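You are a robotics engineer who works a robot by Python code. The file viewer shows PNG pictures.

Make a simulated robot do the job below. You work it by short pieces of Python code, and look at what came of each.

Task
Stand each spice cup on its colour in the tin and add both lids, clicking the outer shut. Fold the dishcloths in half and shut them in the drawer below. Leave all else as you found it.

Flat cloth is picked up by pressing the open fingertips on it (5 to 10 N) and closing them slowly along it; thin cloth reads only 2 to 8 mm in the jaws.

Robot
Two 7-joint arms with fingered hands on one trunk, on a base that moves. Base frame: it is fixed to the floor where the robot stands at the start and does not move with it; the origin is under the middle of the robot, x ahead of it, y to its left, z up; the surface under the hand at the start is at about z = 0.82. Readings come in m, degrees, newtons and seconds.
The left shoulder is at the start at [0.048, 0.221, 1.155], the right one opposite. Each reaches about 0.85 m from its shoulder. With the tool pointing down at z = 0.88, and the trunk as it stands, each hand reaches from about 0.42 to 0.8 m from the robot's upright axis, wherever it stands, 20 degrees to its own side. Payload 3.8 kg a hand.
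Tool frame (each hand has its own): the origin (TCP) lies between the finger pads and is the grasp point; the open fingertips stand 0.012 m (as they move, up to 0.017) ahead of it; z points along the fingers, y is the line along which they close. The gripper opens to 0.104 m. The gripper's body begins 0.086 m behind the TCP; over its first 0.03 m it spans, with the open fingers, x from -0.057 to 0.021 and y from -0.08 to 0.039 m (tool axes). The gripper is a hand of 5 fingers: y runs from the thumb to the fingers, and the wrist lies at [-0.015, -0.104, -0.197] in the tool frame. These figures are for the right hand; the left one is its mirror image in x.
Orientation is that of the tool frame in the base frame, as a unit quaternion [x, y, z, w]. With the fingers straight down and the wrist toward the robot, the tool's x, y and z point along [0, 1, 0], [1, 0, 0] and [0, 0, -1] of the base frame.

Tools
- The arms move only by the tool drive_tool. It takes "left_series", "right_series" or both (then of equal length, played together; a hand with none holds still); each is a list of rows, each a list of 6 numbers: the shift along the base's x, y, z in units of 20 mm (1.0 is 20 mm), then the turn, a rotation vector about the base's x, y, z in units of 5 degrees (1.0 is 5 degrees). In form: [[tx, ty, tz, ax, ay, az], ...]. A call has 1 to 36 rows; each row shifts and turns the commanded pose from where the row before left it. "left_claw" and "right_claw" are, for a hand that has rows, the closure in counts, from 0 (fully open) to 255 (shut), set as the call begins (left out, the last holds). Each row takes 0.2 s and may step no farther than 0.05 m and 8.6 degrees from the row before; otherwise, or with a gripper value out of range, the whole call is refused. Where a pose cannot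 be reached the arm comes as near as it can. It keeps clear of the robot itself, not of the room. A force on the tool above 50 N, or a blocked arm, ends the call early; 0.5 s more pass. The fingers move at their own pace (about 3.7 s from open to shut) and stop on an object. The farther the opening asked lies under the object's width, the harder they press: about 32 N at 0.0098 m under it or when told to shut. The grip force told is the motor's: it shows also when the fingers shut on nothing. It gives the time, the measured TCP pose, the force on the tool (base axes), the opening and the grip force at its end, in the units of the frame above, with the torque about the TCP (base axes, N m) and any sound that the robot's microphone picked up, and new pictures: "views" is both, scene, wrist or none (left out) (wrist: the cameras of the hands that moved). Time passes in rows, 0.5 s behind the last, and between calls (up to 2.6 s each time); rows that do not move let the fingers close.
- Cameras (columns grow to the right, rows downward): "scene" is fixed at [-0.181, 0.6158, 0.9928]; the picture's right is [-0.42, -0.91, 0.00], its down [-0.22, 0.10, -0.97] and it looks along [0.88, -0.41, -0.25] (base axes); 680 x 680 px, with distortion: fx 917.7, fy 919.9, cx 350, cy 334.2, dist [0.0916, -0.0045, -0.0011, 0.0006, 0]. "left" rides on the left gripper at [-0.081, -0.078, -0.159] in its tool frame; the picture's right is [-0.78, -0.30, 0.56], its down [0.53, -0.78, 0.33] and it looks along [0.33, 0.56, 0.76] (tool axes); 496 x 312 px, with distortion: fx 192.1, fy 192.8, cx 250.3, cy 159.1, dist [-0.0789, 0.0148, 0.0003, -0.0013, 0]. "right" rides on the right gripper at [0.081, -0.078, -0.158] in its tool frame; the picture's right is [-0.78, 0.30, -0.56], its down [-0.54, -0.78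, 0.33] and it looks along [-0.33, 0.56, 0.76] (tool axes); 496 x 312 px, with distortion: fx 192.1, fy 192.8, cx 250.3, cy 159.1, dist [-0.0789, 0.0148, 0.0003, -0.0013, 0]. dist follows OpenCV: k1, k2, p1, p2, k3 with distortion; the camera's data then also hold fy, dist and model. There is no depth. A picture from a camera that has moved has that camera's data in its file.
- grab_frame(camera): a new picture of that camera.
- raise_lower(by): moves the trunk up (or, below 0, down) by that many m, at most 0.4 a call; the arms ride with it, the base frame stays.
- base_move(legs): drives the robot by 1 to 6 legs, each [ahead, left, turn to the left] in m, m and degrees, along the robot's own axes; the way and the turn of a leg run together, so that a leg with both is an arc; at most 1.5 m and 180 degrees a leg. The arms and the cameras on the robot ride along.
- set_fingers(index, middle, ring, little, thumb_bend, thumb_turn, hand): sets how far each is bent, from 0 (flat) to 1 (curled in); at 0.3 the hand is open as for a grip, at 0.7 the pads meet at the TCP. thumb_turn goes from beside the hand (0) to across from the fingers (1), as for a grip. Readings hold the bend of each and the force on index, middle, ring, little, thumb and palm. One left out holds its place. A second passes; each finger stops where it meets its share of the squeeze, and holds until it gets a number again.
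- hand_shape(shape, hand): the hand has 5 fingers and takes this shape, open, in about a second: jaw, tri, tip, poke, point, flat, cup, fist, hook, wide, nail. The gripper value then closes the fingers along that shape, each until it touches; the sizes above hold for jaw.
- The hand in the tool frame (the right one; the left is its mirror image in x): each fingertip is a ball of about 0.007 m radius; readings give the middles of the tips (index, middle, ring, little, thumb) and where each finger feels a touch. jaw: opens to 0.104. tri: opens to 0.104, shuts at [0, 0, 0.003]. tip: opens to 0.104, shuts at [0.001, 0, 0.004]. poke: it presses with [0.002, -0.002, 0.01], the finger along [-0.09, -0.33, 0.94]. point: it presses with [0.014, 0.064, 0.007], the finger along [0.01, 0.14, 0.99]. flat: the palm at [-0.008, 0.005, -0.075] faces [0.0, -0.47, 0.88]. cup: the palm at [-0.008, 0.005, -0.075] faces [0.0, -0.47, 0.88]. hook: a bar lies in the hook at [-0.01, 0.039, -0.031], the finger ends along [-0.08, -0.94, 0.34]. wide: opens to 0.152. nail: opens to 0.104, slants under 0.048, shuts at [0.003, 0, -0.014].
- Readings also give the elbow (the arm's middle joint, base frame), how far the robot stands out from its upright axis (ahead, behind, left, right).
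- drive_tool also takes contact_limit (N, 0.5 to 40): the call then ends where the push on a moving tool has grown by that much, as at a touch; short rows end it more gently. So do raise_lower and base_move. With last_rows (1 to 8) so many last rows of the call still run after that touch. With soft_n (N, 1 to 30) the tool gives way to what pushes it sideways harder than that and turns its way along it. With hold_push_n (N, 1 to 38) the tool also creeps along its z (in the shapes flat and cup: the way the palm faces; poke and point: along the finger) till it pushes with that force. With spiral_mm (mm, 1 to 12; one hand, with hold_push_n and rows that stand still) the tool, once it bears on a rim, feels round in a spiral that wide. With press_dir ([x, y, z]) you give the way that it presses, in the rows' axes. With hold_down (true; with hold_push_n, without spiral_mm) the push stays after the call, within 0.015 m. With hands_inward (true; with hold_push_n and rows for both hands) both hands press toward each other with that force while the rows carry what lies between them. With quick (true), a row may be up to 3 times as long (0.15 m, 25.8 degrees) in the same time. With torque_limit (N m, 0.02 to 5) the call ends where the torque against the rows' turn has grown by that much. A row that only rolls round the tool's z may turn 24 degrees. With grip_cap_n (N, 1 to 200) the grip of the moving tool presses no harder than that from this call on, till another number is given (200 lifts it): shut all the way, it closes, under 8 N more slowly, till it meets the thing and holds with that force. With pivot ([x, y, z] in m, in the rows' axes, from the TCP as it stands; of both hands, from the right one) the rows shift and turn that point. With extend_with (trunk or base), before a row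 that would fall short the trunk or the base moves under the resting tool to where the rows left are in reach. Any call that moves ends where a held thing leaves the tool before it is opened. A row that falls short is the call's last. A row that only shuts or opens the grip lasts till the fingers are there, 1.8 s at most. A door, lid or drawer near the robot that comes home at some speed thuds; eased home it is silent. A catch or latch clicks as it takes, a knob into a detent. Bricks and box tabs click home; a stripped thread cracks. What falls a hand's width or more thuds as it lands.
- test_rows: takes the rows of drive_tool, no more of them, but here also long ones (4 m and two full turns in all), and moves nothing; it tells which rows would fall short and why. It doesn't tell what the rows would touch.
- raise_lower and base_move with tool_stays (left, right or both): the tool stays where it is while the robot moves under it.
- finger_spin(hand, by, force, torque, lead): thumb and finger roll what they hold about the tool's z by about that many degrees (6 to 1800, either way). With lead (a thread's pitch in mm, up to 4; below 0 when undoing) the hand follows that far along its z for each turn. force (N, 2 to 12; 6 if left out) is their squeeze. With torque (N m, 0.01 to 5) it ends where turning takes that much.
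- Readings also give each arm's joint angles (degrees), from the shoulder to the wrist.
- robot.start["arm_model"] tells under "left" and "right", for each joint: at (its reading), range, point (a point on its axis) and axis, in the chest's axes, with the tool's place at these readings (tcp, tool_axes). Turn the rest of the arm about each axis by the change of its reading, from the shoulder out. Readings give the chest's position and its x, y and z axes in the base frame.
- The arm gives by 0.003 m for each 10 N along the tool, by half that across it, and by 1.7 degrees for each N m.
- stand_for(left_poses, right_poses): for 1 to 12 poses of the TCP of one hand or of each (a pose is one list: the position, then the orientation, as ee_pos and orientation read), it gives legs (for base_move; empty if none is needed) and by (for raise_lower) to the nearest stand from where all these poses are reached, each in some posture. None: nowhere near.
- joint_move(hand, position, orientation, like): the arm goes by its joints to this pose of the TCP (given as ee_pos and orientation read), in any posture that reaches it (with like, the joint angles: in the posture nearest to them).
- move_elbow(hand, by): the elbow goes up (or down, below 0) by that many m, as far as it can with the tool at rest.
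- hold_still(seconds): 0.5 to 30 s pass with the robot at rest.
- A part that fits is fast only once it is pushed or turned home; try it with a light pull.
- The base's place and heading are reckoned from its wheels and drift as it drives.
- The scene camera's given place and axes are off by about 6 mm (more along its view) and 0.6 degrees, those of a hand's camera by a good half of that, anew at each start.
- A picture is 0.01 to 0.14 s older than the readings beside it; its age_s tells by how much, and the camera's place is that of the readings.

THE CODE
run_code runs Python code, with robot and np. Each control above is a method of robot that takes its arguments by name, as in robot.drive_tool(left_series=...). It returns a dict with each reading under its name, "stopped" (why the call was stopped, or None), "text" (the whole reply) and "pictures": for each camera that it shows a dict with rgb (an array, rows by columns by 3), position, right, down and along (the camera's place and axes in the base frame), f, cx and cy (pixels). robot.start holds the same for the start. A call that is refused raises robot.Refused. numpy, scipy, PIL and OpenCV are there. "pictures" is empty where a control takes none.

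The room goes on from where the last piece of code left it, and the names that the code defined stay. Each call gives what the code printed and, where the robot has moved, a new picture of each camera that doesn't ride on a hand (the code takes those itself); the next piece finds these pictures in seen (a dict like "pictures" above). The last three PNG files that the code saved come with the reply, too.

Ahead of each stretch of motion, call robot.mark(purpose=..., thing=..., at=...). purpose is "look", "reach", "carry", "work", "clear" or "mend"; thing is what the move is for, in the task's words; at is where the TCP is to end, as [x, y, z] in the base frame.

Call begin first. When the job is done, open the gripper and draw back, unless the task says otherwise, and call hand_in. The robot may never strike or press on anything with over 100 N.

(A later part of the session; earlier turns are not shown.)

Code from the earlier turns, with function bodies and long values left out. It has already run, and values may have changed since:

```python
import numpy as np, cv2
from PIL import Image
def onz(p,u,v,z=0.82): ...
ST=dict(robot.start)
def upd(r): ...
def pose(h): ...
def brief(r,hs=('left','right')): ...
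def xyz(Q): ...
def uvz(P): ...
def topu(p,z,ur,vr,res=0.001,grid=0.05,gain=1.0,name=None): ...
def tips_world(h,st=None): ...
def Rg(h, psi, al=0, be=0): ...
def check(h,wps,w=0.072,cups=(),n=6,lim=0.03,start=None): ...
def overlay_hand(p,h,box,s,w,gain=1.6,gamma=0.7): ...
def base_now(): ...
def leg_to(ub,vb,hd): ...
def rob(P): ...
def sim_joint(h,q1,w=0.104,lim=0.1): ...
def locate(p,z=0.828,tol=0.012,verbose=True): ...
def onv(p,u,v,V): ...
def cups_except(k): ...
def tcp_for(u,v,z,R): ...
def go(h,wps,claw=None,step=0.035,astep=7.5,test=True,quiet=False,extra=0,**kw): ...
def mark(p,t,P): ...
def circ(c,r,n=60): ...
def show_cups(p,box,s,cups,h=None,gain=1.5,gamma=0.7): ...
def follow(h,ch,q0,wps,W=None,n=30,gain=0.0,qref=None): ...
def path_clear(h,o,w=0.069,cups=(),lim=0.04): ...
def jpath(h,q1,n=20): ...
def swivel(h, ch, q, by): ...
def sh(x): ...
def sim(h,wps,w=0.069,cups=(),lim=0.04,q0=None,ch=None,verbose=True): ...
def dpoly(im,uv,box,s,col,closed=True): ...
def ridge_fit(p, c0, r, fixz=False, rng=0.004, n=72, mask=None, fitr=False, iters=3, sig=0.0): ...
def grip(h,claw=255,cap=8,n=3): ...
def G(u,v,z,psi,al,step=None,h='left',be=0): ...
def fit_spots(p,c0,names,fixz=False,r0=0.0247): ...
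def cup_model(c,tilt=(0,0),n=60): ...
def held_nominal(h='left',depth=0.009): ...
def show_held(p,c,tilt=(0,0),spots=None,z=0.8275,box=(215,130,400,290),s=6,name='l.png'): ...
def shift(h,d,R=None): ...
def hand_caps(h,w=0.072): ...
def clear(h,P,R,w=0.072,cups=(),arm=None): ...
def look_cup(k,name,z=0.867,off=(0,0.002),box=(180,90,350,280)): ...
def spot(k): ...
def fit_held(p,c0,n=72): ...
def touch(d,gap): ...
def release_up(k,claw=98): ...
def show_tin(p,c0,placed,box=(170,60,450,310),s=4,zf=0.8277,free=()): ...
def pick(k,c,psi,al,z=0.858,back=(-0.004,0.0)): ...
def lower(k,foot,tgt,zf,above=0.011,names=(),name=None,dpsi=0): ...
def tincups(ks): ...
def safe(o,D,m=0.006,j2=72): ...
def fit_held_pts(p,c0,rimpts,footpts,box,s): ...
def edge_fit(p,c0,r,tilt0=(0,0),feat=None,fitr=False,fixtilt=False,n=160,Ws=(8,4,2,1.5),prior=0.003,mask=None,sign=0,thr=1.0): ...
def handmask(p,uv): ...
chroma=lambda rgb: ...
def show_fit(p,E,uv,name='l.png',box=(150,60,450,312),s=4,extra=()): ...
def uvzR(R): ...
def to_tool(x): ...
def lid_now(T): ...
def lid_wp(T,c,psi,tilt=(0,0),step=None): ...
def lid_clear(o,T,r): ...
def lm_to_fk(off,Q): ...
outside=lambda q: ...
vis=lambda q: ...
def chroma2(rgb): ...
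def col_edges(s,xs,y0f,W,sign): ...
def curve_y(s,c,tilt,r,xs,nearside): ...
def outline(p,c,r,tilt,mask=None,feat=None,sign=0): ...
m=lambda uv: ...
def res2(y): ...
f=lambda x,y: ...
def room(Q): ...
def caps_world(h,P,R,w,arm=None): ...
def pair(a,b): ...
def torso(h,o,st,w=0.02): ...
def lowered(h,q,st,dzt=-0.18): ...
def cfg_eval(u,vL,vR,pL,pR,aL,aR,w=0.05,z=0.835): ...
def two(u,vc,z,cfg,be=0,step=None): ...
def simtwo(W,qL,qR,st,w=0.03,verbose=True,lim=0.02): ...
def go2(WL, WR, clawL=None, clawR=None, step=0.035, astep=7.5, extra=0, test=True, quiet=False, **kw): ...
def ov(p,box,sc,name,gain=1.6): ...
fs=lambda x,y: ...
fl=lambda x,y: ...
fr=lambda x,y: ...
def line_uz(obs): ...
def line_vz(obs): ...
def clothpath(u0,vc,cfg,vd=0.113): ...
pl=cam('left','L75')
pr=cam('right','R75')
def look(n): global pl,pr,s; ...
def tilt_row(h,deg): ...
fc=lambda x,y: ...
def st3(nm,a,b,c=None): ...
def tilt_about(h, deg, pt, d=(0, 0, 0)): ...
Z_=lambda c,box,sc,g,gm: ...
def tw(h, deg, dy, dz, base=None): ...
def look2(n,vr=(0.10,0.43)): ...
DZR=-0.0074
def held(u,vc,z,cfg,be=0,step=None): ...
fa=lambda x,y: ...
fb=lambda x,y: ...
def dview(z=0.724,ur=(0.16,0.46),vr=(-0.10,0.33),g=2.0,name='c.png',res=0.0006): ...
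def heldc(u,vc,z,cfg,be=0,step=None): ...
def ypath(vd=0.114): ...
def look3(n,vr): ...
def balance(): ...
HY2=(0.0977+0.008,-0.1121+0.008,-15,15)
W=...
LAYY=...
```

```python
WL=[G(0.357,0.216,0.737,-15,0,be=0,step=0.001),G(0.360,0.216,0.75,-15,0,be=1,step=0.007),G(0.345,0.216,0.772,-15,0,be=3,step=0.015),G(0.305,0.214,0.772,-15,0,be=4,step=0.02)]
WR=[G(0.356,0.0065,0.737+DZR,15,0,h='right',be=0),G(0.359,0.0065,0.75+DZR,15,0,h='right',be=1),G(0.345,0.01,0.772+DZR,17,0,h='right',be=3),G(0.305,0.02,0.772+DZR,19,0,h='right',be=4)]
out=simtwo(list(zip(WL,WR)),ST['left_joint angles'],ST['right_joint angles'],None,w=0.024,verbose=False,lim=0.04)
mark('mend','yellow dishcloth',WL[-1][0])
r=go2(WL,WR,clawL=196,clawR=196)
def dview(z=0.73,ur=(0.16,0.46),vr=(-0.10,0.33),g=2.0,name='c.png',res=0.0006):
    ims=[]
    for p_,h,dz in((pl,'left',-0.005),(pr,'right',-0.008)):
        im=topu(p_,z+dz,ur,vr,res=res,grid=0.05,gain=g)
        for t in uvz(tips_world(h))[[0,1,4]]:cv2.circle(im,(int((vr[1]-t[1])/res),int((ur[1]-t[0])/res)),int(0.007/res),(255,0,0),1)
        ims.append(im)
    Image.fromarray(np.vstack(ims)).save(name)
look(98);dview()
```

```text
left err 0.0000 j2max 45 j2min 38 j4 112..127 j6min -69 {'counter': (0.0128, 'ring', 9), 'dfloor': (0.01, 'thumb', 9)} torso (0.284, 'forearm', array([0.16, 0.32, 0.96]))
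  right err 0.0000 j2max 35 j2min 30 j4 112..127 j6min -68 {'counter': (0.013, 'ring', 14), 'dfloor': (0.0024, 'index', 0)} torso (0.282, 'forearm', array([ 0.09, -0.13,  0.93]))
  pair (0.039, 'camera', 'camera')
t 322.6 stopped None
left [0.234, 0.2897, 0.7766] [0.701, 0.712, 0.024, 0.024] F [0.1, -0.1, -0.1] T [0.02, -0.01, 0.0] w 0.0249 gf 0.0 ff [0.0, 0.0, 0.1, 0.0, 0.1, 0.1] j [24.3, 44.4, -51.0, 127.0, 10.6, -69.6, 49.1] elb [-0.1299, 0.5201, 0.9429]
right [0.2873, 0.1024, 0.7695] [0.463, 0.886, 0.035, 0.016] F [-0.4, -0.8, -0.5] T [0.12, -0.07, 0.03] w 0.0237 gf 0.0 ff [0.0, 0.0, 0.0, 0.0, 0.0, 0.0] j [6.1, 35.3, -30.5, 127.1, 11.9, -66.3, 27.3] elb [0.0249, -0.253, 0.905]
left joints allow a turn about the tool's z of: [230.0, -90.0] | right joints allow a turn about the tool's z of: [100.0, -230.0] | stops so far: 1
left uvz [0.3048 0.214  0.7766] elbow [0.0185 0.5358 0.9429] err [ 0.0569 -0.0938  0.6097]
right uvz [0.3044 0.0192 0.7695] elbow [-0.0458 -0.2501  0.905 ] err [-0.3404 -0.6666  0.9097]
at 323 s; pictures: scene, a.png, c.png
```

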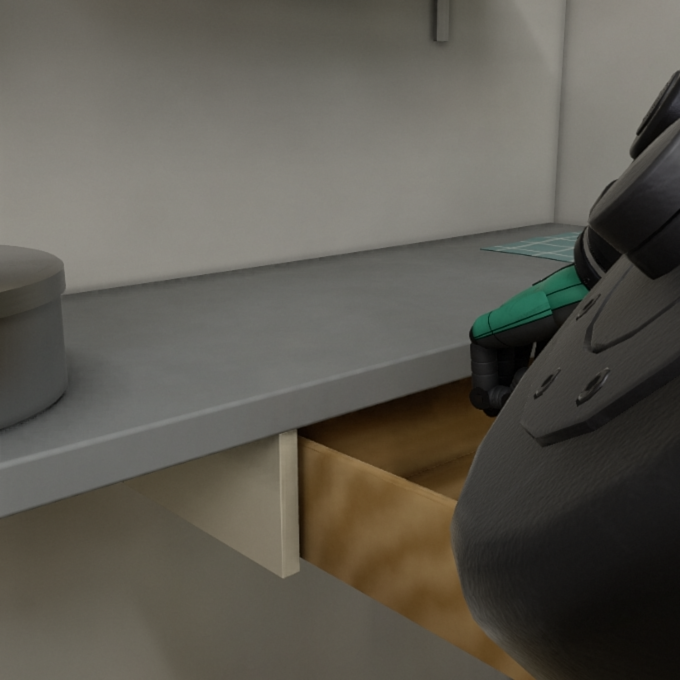

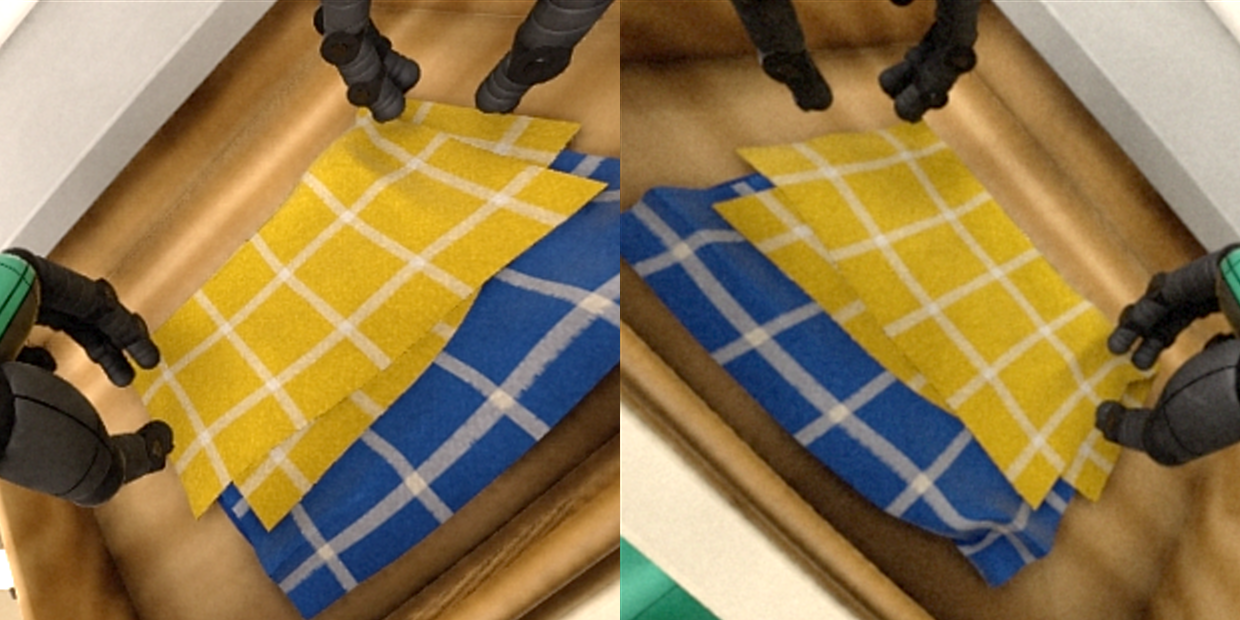

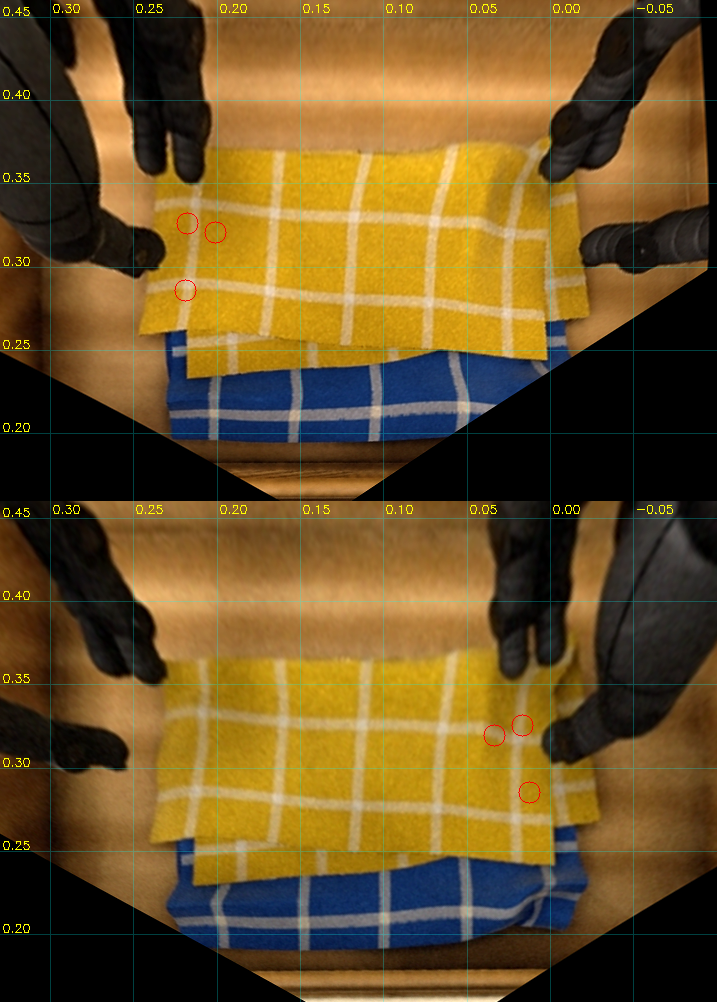

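```python
def thumb_at(h,u,v,z,psi,be):
    R=Rg(h,psi,0,be);t=np.array(ST[h+'_fingertips'][4]);return xyz([u,v,z])-R.apply(t),R
T0={h:(np.array(ST[h+'_wrist_force']),np.array(ST[h+'_ft_torque'])) for h in('left','right')}
WL=[thumb_at('left',0.283,0.223,0.747,-15,7)];WR=[thumb_at('right',0.275,0.016,0.747+DZR,19,7)]
out=simtwo(list(zip(WL,WR)),ST['left_joint angles'],ST['right_joint angles'],None,w=0.024,verbose=False,lim=0.04)
mark('mend','yellow dishcloth',WL[-1][0])
r=go2(WL,WR,step=0.012,extra=6,hold_push_n=2);balance()
print(uvz(tips_world('left'))[[0,1,4]],uvz(tips_world('right'))[[0,1,4]])
look(99);dview()
```

```text
left err 0.0000 j2max 46 j2min 45 j4 125..127 j6min -69 {'dfloor': (0.0189, 'thumb', 9)} torso (0.274, 'camera', array([0.18, 0.16, 0.91]))
  right err 0.0000 j2max 35 j2min 35 j4 126..127 j6min -66 {'dfloor': (0.0124, 'thumb', 9)} torso (0.267, 'camera', array([0.17, 0.07, 0.9 ]))
  pair (0.041, 'camera', 'camera')
t 324.9 stopped None
left [0.2303, 0.2928, 0.7449] [0.698, 0.713, 0.045, 0.043] F [0.0, -0.1, 0.1] T [0.02, 0.01, 0.02] w 0.0249 gf 0.1 ff [0.0, 0.0, 0.1, 0.0, 0.1, 0.1] j [19.4, 45.2, -52.1, 124.4, 2.3, -62.1, 52.5] elb [-0.149, 0.518, 0.939]
right [0.2772, 0.1039, 0.7375] [0.462, 0.885, 0.054, 0.027] F [-0.3, -0.5, -0.3] T [0.06, -0.06, 0.01] w 0.0237 gf 0.1 ff [0.0, 0.1, 0.0, 0.0, 0.0, 0.0] j [1.0, 34.9, -31.8, 124.6, 5.4, -58.0, 29.0] elb [0.003, -0.2581, 0.9029]
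left joints allow a turn about the tool's z of: [240.0, -100.0] | right joints allow a turn about the tool's z of: [70.0, -230.0] | stops so far: 1
left uvz [0.3021 0.218  0.7449] elbow [-0.0004  0.539   0.939 ] err [ 0.4244 -0.4358 -7.28  ]
right uvz [0.2951 0.0235 0.7375] elbow [-0.0683 -0.2489  0.9029] err [ 1.1866  0.6386 -8.1959]
left push 0.2 lever toward fingers nan half span 0.019
right push 0.2 lever toward fingers nan half span 0.019
[[0.318  0.205  0.7428]
 [0.3235 0.2219 0.7429]
 [0.2834 0.2225 0.7397]] [[0.3101 0.0378 0.7361]
 [0.3162 0.0211 0.7357]
 [0.2762 0.0167 0.7314]]
at 325 s; pictures: scene, a.png, c.png
```

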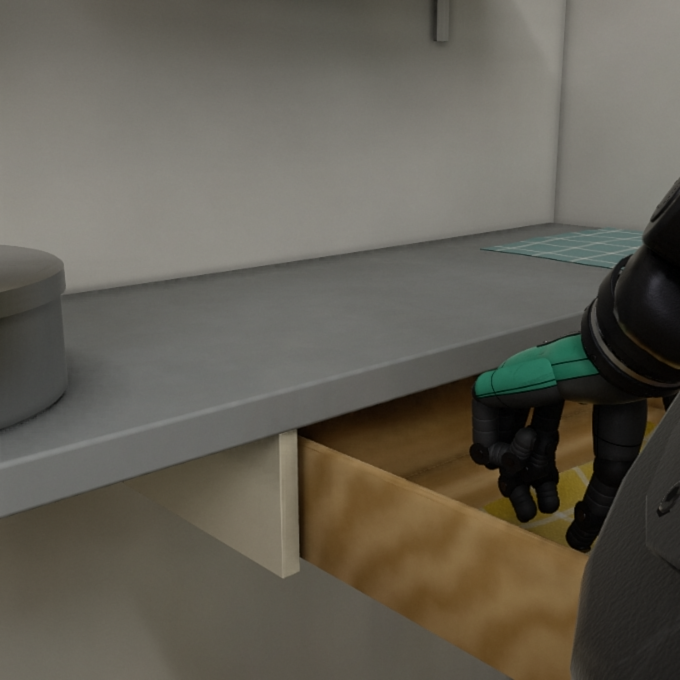

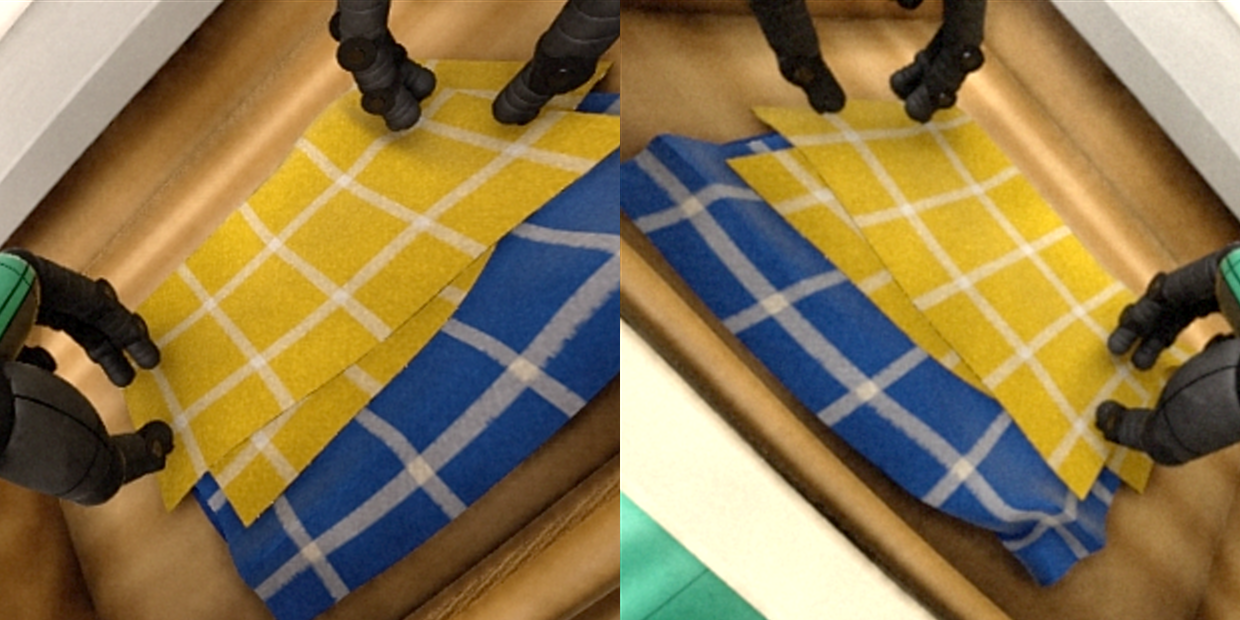

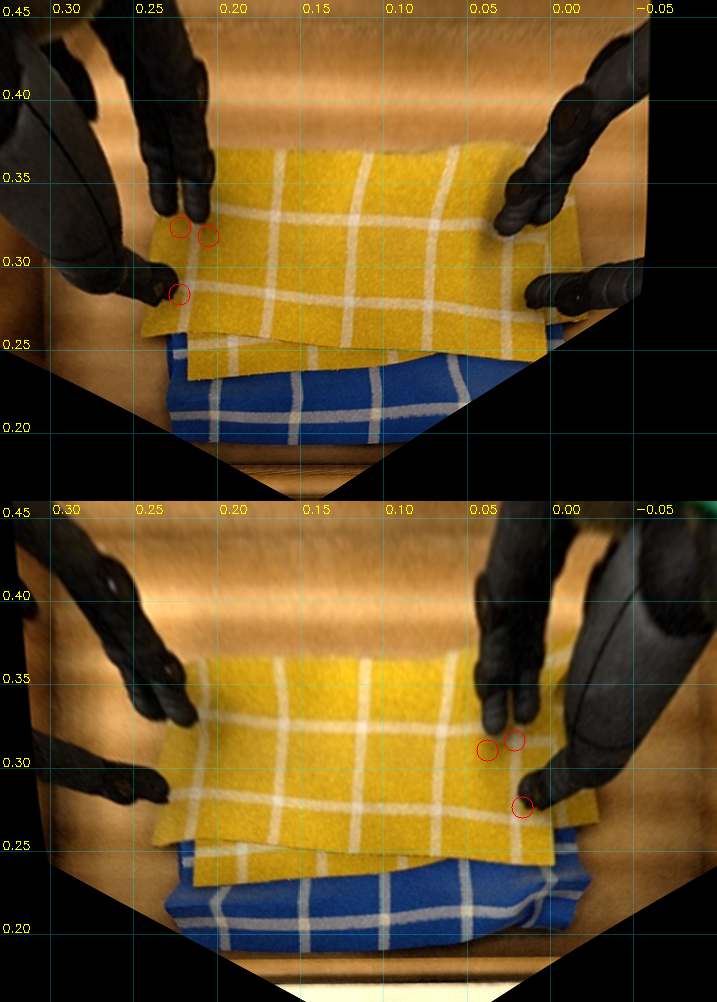

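```python
import inspect
look(100); dview()
```

```text
at 325 s; pictures: a.png, c.png
```

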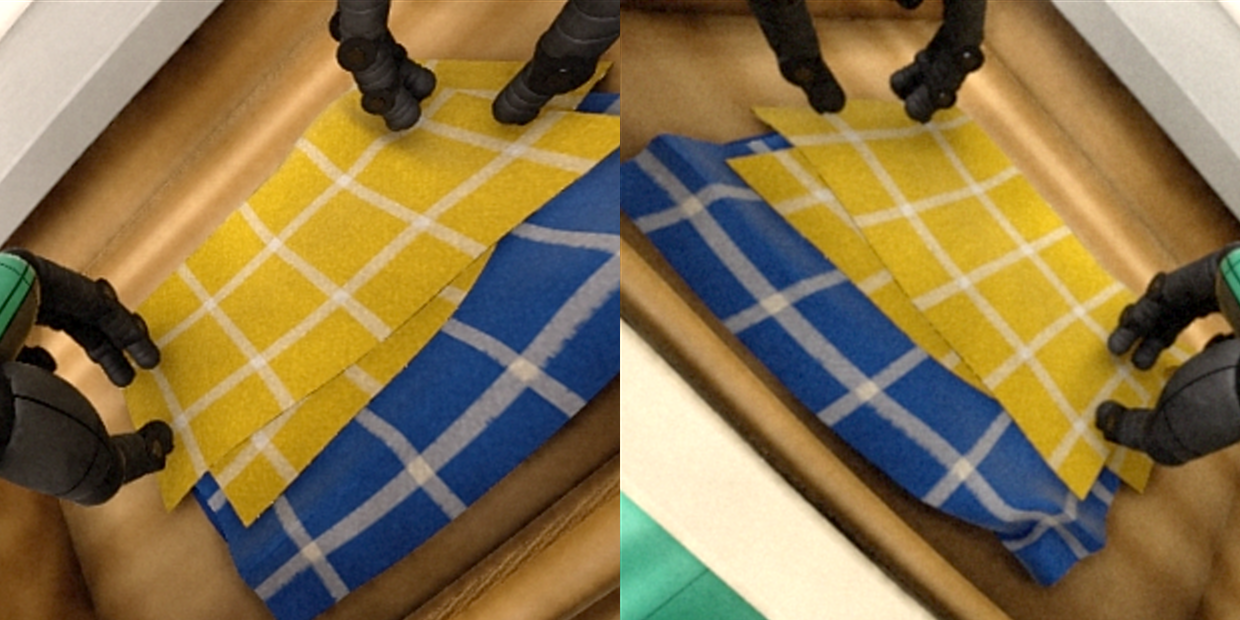

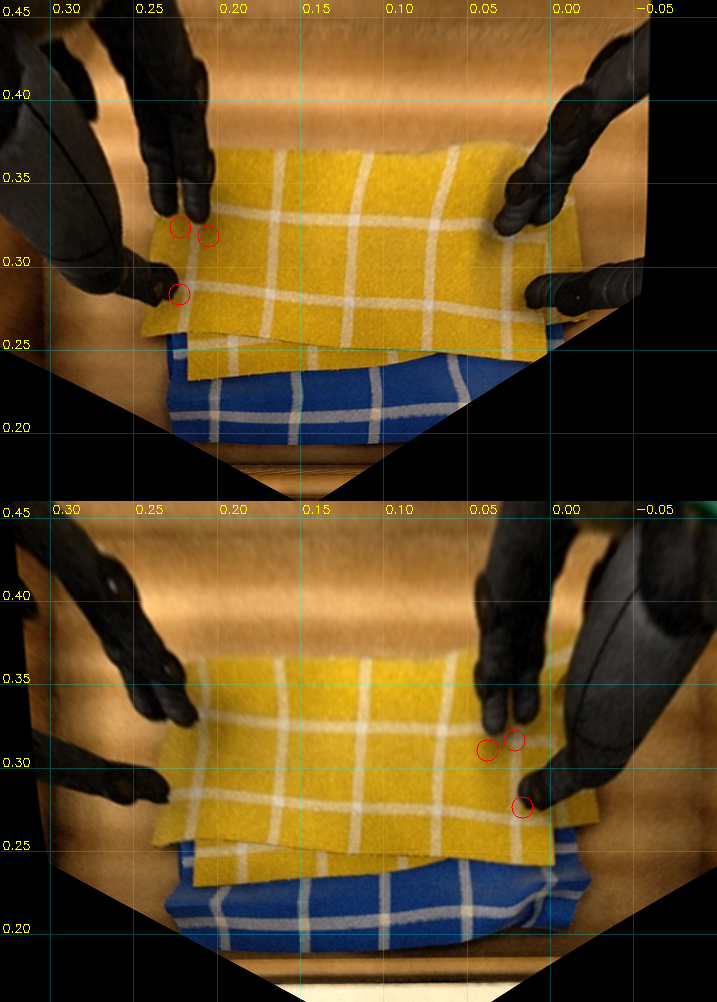

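```python
for h in('left','right'):
    print(h,uvz(tips_world(h)).round(4).tolist(),ST[h+'_wrist_force'],ST.get(h+'_finger_forces'))
print([k for k in ST.keys()])
print(T0)
```

```text
left [[0.318, 0.205, 0.7428], [0.3235, 0.2219, 0.7429], [0.2949, 0.2457, 0.7991], [0.2959, 0.2574, 0.8052], [0.2834, 0.2225, 0.7397]] [0.0, -0.1, 0.1] None
right [[0.3101, 0.0378, 0.7361], [0.3162, 0.0211, 0.7357], [0.2904, -0.0043, 0.7914], [0.2928, -0.0147, 0.798], [0.2762, 0.0167, 0.7314]] [-0.3, -0.5, -0.3] None
['stopped', 'text', 'time', 'left_ee_pos', 'left_orientation', 'left_wrist_force', 'left_ft_torque', 'left_grip_width', 'left_finger_force', 'left_shape', 'left_bend', 'left_finger forces', 'left_fingertips', 'left_joint angles', 'left_elbow', 'right_ee_pos', 'right_orientation', 'right_wrist_force', 'right_ft_torque', 'right_grip_width', 'right_finger_force', 'right_shape', 'right_bend', 'right_finger forces', 'right_fingertips', 'right_joint angles', 'right_elbow', 'trunk travel left (down, up)', 'robot x, y, heading', 'stands out', 'chest position', 'chest axes', 'pictures', 'arm_model', "left joints allow a turn about the tool's z of", "right joints allow a turn about the tool's z of", 'the left forearm leant on something, up to 20 N', 'stops so far', 'stopped in row 9 (left hand)', 'left hand out of reach, approached as far as the arm can', 'the left forearm leant on something, up to 11 N', 'left_mean force', 'left_touch', 'right_mean force', 'stopped in row 8 (left hand)', 'stopped in row 7 (left hand)', 'stopped in row 6 (left hand)', 'cut short', 'stopped in row 15 (left hand)', 'stopped in row 10 (left hand)', 'heard', 'right_touch', 'stopped in row 8 (right hand)', 'stopped in row 1 (left hand)', 'stopped in row 4 (left hand)']
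{'left': (array([ 0.1, -0.1, -0.1]), array([ 0.02, -0.01,  0.  ])), 'right': (array([-0.4, -0.8, -0.5]), array([ 0.12, -0.07,  0.03]))}
at 325 s; pictures: none, as the robot has not moved
```

```python
mark('mend','yellow dishcloth',pose('left')[0]+[0,0,-0.006])
r=upd(robot.drive_tool(left_series=[[0.]*6]*6,right_series=[[0.]*6]*6,hold_push_n=2.2))
brief(r)
for h in('left','right'):
    print(h,uvz(tips_world(h))[[0,1,4]].round(4).tolist(),r[h+'_wrist_force'],r[h+'_finger forces'],r.get(h+'_touch'))
look(101);dview()
```

```text
t 326.4 stopped None
left [0.2312, 0.2931, 0.7389] [0.698, 0.713, 0.045, 0.043] F [0.0, -0.2, 0.1] T [0.02, 0.0, 0.02] w 0.0249 gf 0.1 ff [0.0, 0.0, 0.0, 0.0, 0.1, 0.0] j [19.2, 44.9, -52.3, 123.4, 1.8, -61.3, 52.6] elb [-0.1499, 0.5161, 0.9381]
right [0.278, 0.1045, 0.7316] [0.462, 0.885, 0.054, 0.028] F [-0.6, -0.5, -0.3] T [0.06, -0.09, 0.0] w 0.0237 gf 0.0 ff [0.0, 0.0, 0.1, 0.0, 0.0, 0.0] j [0.9, 34.7, -32.0, 123.6, 5.0, -57.1, 29.0] elb [0.0019, -0.257, 0.9029]
left joints allow a turn about the tool's z of: [240.0, -100.0] | right joints allow a turn about the tool's z of: [70.0, -230.0] | stops so far: 1
left [[0.319, 0.205, 0.7368], [0.3244, 0.2219, 0.7369], [0.2844, 0.2225, 0.7337]] [0.0, -0.2, 0.1] [0.0, 0.0, 0.0, 0.0, 0.1, 0.0] None
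right [[0.311, 0.0381, 0.7302], [0.3171, 0.0214, 0.7298], [0.2771, 0.017, 0.7255]] [-0.6, -0.5, -0.3] [0.0, 0.0, 0.1, 0.0, 0.0, 0.0] None
at 326 s; pictures: scene, a.png, c.png
```

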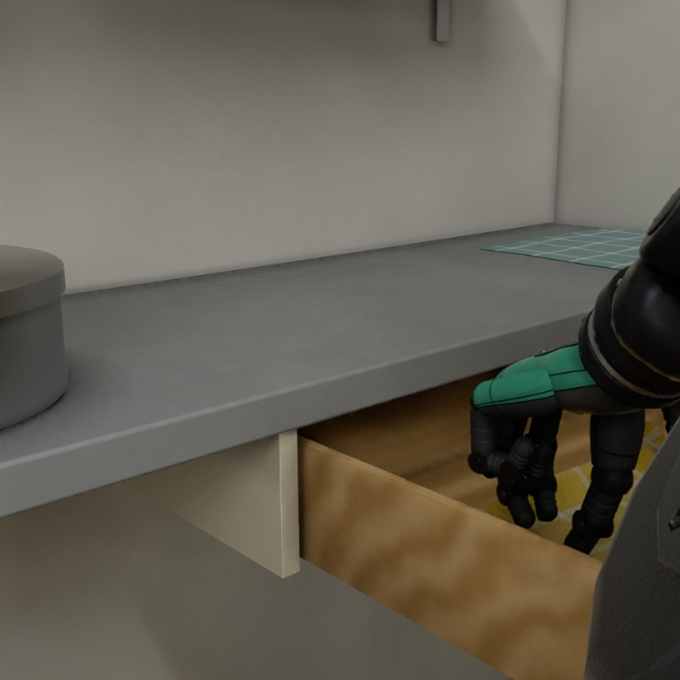

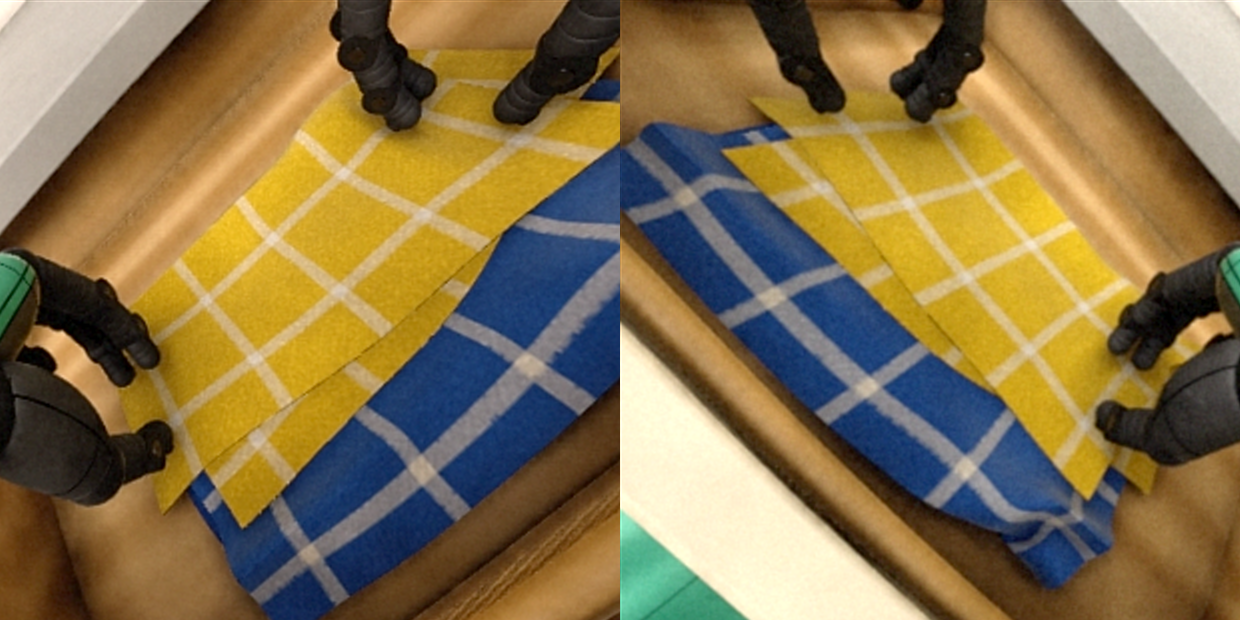

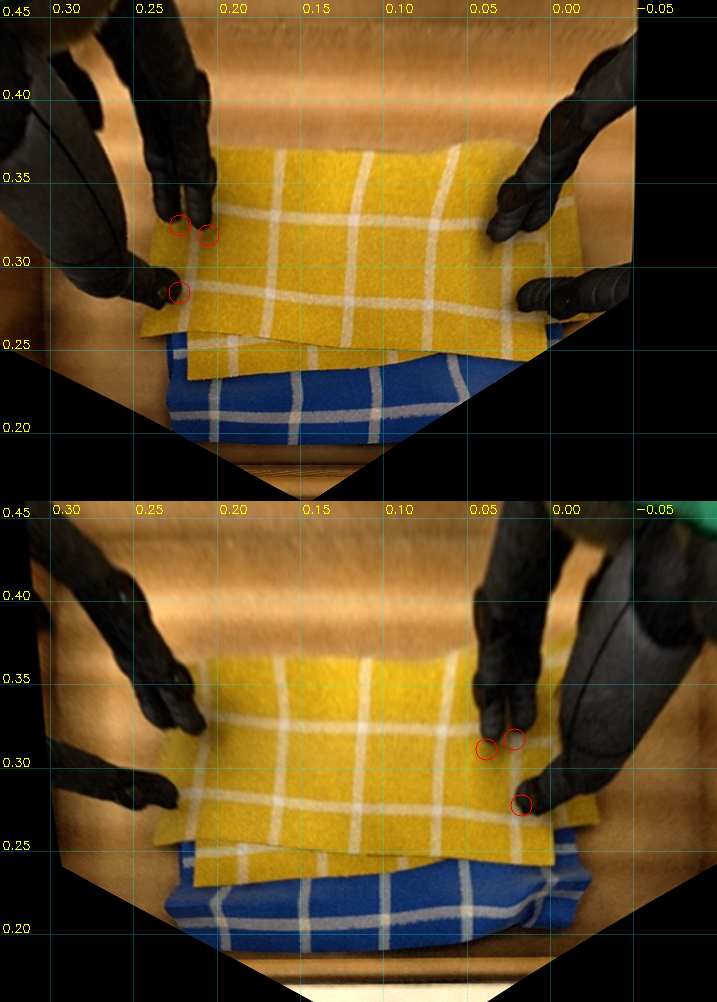

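```python
r=upd(robot.drive_tool(left_series=[[0.]*6]*7,right_series=[[0.]*6]*7,hold_push_n=2.5))
brief(r)
for h in('left','right'):
    print(h,uvz(tips_world(h))[[0,1,4]].round(4).tolist(),r[h+'_wrist_force'],r[h+'_finger forces'],r.get(h+'_touch'))
look(102);dview()
```

```text
t 328.2 stopped None
left [0.2318, 0.2927, 0.7318] [0.699, 0.713, 0.045, 0.043] F [0.0, -0.1, 0.1] T [0.01, 0.01, 0.01] w 0.0249 gf 0.0 ff [0.0, 0.0, 0.0, 0.0, 0.0, 0.1] j [18.9, 44.4, -52.6, 122.1, 1.0, -60.2, 52.7] elb [-0.1502, 0.5138, 0.9358]
right [0.2787, 0.105, 0.7247] [0.462, 0.885, 0.054, 0.027] F [-0.9, -1.0, 1.4] T [0.04, -0.05, 0.01] w 0.0238 gf 0.1 ff [0.1, 0.1, 0.0, 0.1, 0.1, 0.0] j [0.9, 34.3, -32.3, 122.4, 4.7, -56.1, 28.9] elb [0.0012, -0.255, 0.9012]
left joints allow a turn about the tool's z of: [240.0, -110.0] | right joints allow a turn about the tool's z of: [70.0, -230.0] | stops so far: 1
left [[0.3194, 0.2045, 0.7297], [0.3249, 0.2213, 0.7298], [0.2848, 0.222, 0.7266]] [0.0, -0.1, 0.1] [0.0, 0.0, 0.0, 0.0, 0.0, 0.1] None
right [[0.3118, 0.0384, 0.7233], [0.3179, 0.0217, 0.7229], [0.2779, 0.0173, 0.7186]] [-0.9, -1.0, 1.4] [0.1, 0.1, 0.0, 0.1, 0.1, 0.0] None
at 328 s; pictures: scene, a.png, c.png
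```

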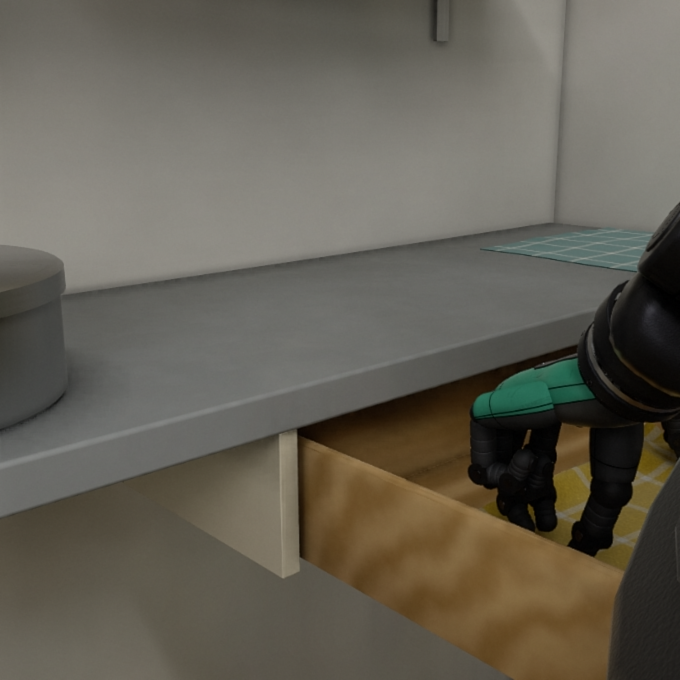

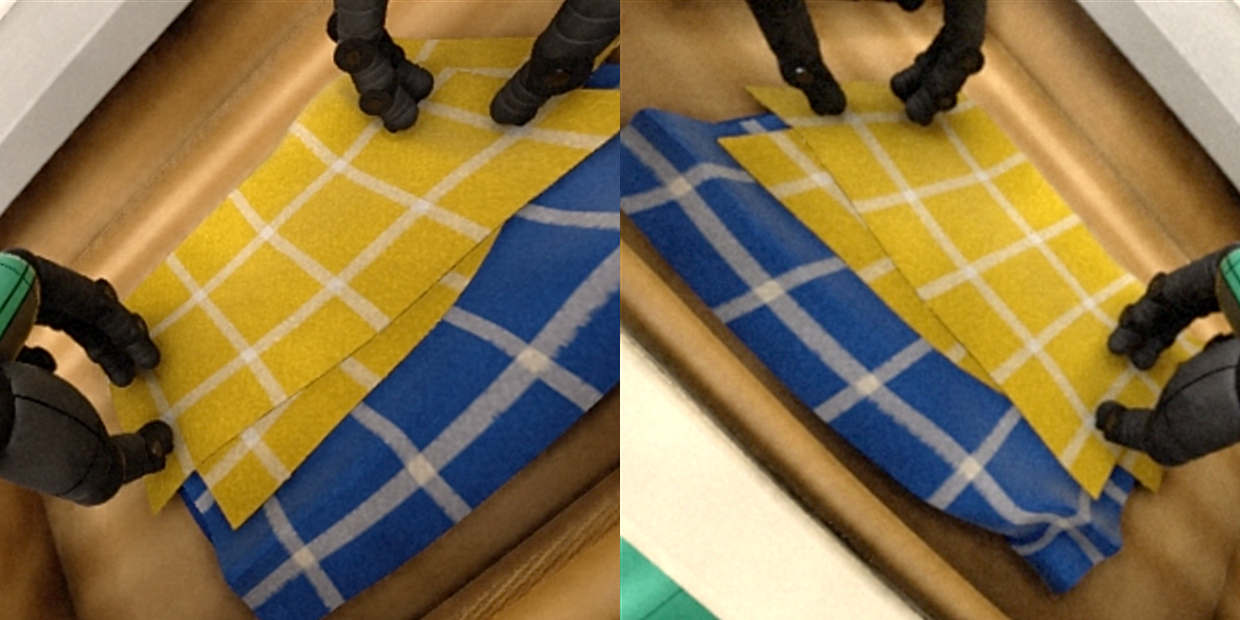

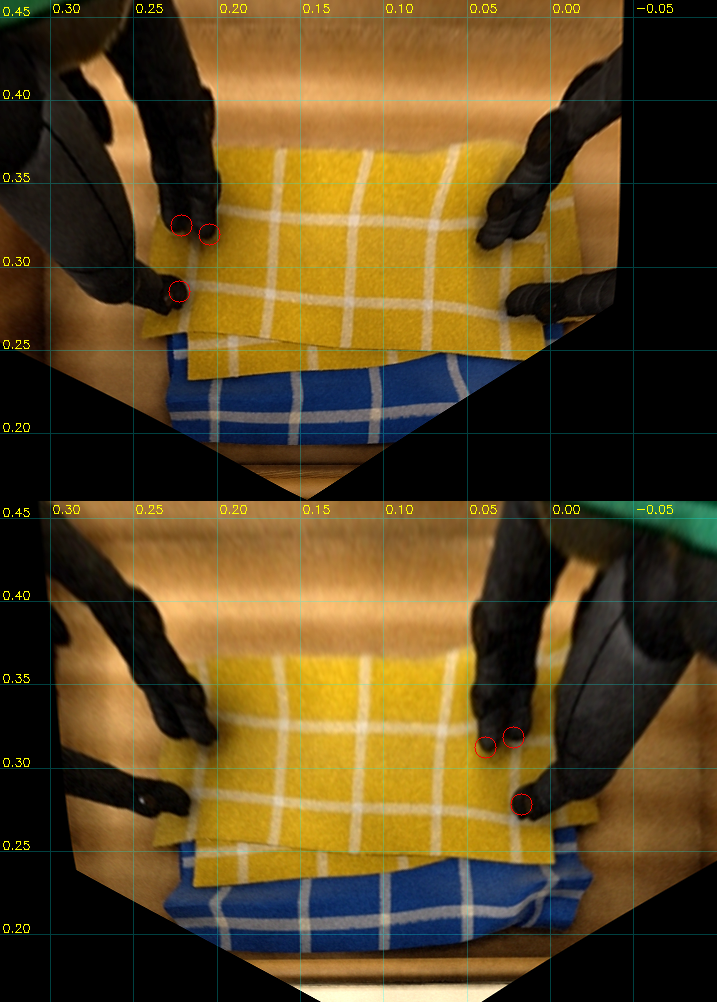

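```python
(PL,RL),(PR,RR)=pose('left'),pose('right')
dL=xyz(np.array([-0.0225,-0.024,0]));dR=xyz(np.array([0.0206,-0.0205,0]))
n=9
A=[[0.]*6]*4+[list(dL/n/0.02)+[0,0,0]]*n;B=[[0.]*6]*4+[list(dR/n/0.02)+[0,0,0]]*n
mark('mend','yellow dishcloth',PL+dL)
r=upd(robot.drive_tool(left_series=A,right_series=B,hold_push_n=2.2))
brief(r)
for h in('left','right'):
    print(h,uvz(tips_world(h))[[0,1,4]].round(4).tolist(),r[h+'_wrist_force'],r[h+'_finger forces'],r.get(h+'_touch'))
look(103);dview()
```

```text
t 331.3 stopped None
left [0.2172, 0.2631, 0.7299] [0.699, 0.713, 0.045, 0.043] F [0.6, 0.4, 2.5] T [0.04, 0.05, 0.0] w 0.0237 gf 0.0 ff [0.0, 0.0, 0.0, 0.0, 0.0, 0.0] j [16.8, 41.0, -54.7, 123.6, -4.2, -63.6, 54.0] elb [-0.1531, 0.499, 0.922]
right [0.3036, 0.0911, 0.7243] [0.462, 0.885, 0.054, 0.027] F [-1.5, 0.1, 2.1] T [0.06, -0.05, -0.03] w 0.0249 gf 0.1 ff [0.0, 0.0, 0.0, 0.0, 0.1, 0.1] j [3.3, 36.4, -30.4, 119.7, 9.9, -54.1, 27.0] elb [0.0151, -0.2611, 0.9079]
left joints allow a turn about the tool's z of: [250.0, -100.0] | right joints allow a turn about the tool's z of: [80.0, -220.0] | stops so far: 1
left [[0.2972, 0.18, 0.7278], [0.3027, 0.1969, 0.7279], [0.2626, 0.1976, 0.7247]] [0.6, 0.4, 2.5] [0.0, 0.0, 0.0, 0.0, 0.0, 0.0] None
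right [[0.3319, 0.0182, 0.7229], [0.338, 0.0015, 0.7225], [0.298, -0.0029, 0.7182]] [-1.5, 0.1, 2.1] [0.0, 0.0, 0.0, 0.0, 0.1, 0.1] None
at 331 s; pictures: scene, a.png, c.png
```

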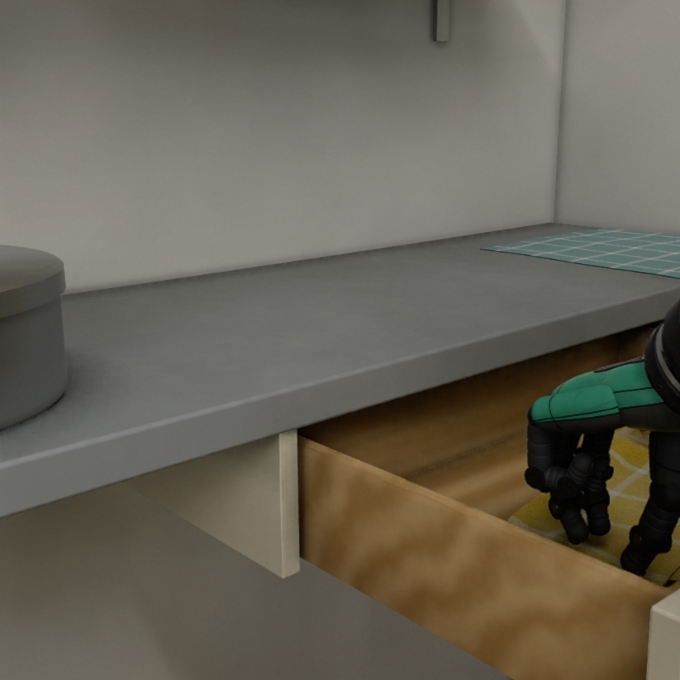

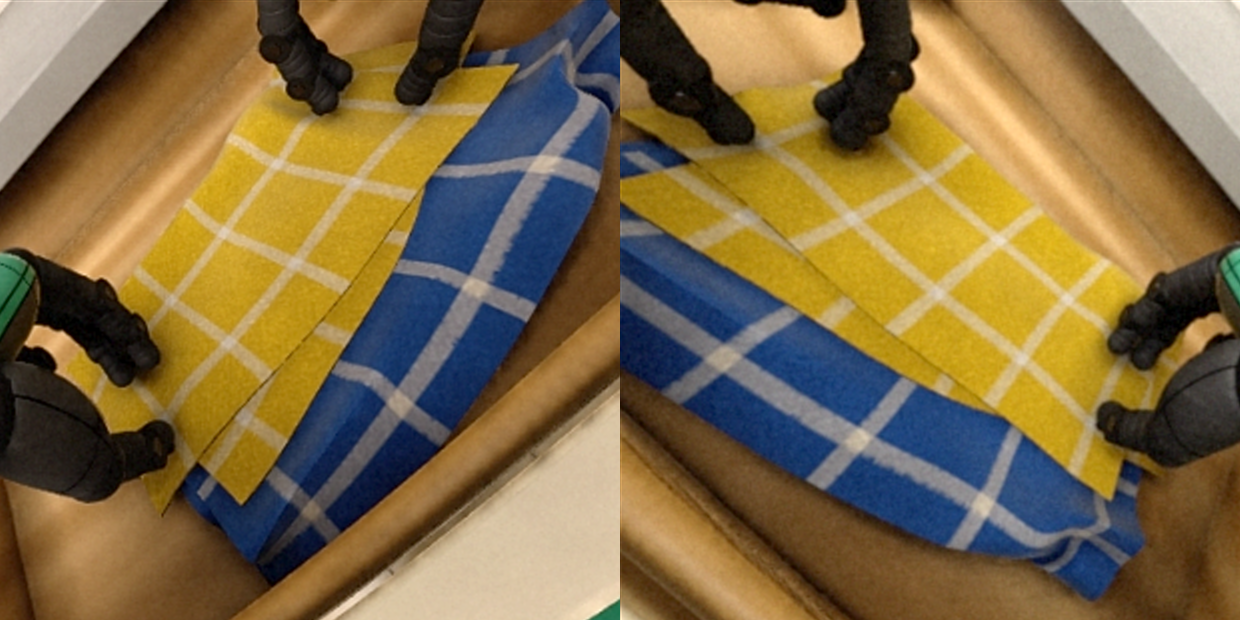

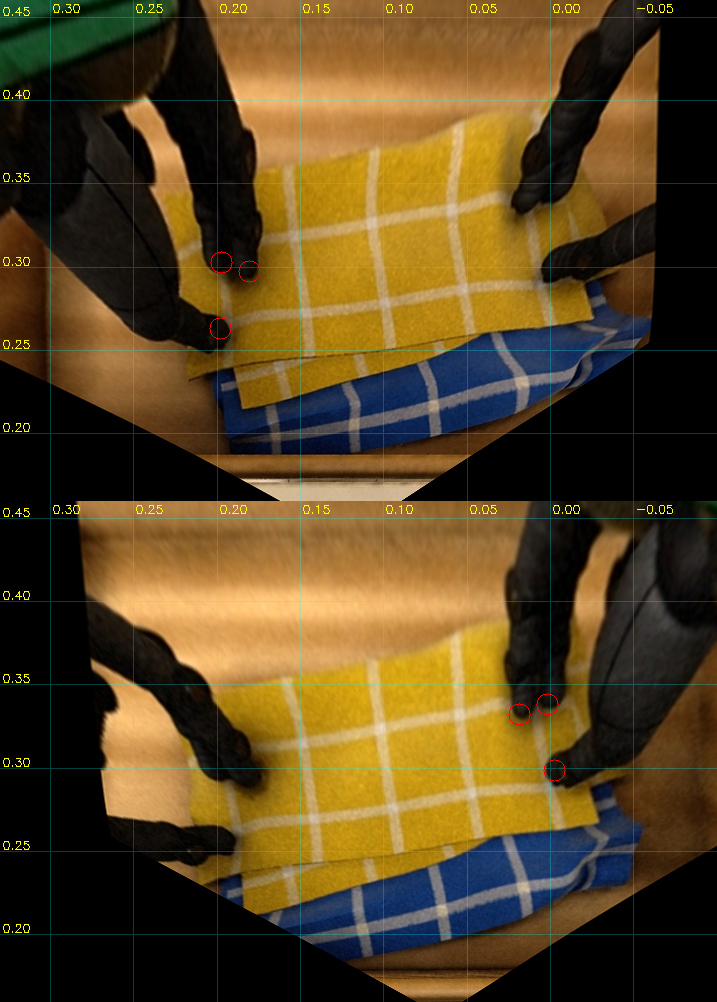

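```python
(PL,RL),(PR,RR)=pose('left'),pose('right')
dL=xyz(np.array([0.037,0.0244,0]));dR=xyz(np.array([-0.005,0.020,0]))
n=8
A=[list(dL/n/0.02)+[0,0,0]]*n;B=[list(dR/n/0.02)+[0,0,0]]*n
mark('mend','yellow and blue dishcloths',PL+dL)
r=upd(robot.drive_tool(left_series=A,right_series=B,hold_push_n=2.2))
brief(r)
for h in('left','right'):
    print(h,uvz(tips_world(h))[[0,1,4]].round(4).tolist(),r[h+'_wrist_force'])
look(104);dview(z=0.722)
```

```text
t 333.4 stopped None
left [0.2458, 0.2968, 0.7297] [0.698, 0.713, 0.044, 0.043] F [-0.3, -0.6, 1.0] T [0.03, 0.0, 0.02] w 0.0239 gf 0.0 ff [0.1, 0.0, 0.0, 0.1, 0.1, 0.1] j [20.2, 42.9, -51.7, 119.4, 2.9, -59.5, 50.8] elb [-0.1423, 0.5098, 0.9321]
right [0.2934, 0.1083, 0.7242] [0.462, 0.885, 0.054, 0.027] F [-0.2, -0.9, 2.1] T [0.0, -0.07, 0.01] w 0.0256 gf 0.1 ff [0.1, 0.0, 0.0, 0.0, 0.0, 0.0] j [3.5, 33.4, -32.4, 119.9, 6.4, -56.0, 27.7] elb [0.0109, -0.2479, 0.8991]
left joints allow a turn about the tool's z of: [230.0, -110.0] | right joints allow a turn about the tool's z of: [70.0, -230.0] | stops so far: 1
left [[0.334, 0.2046, 0.7276], [0.3395, 0.2214, 0.7277], [0.2994, 0.2221, 0.7245]] [-0.3, -0.6, 1.0]
right [[0.3269, 0.0376, 0.7228], [0.333, 0.0208, 0.7224], [0.2937, 0.0181, 0.719]] [-0.2, -0.9, 2.1]
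at 333 s; pictures: scene, a.png, c.png
```

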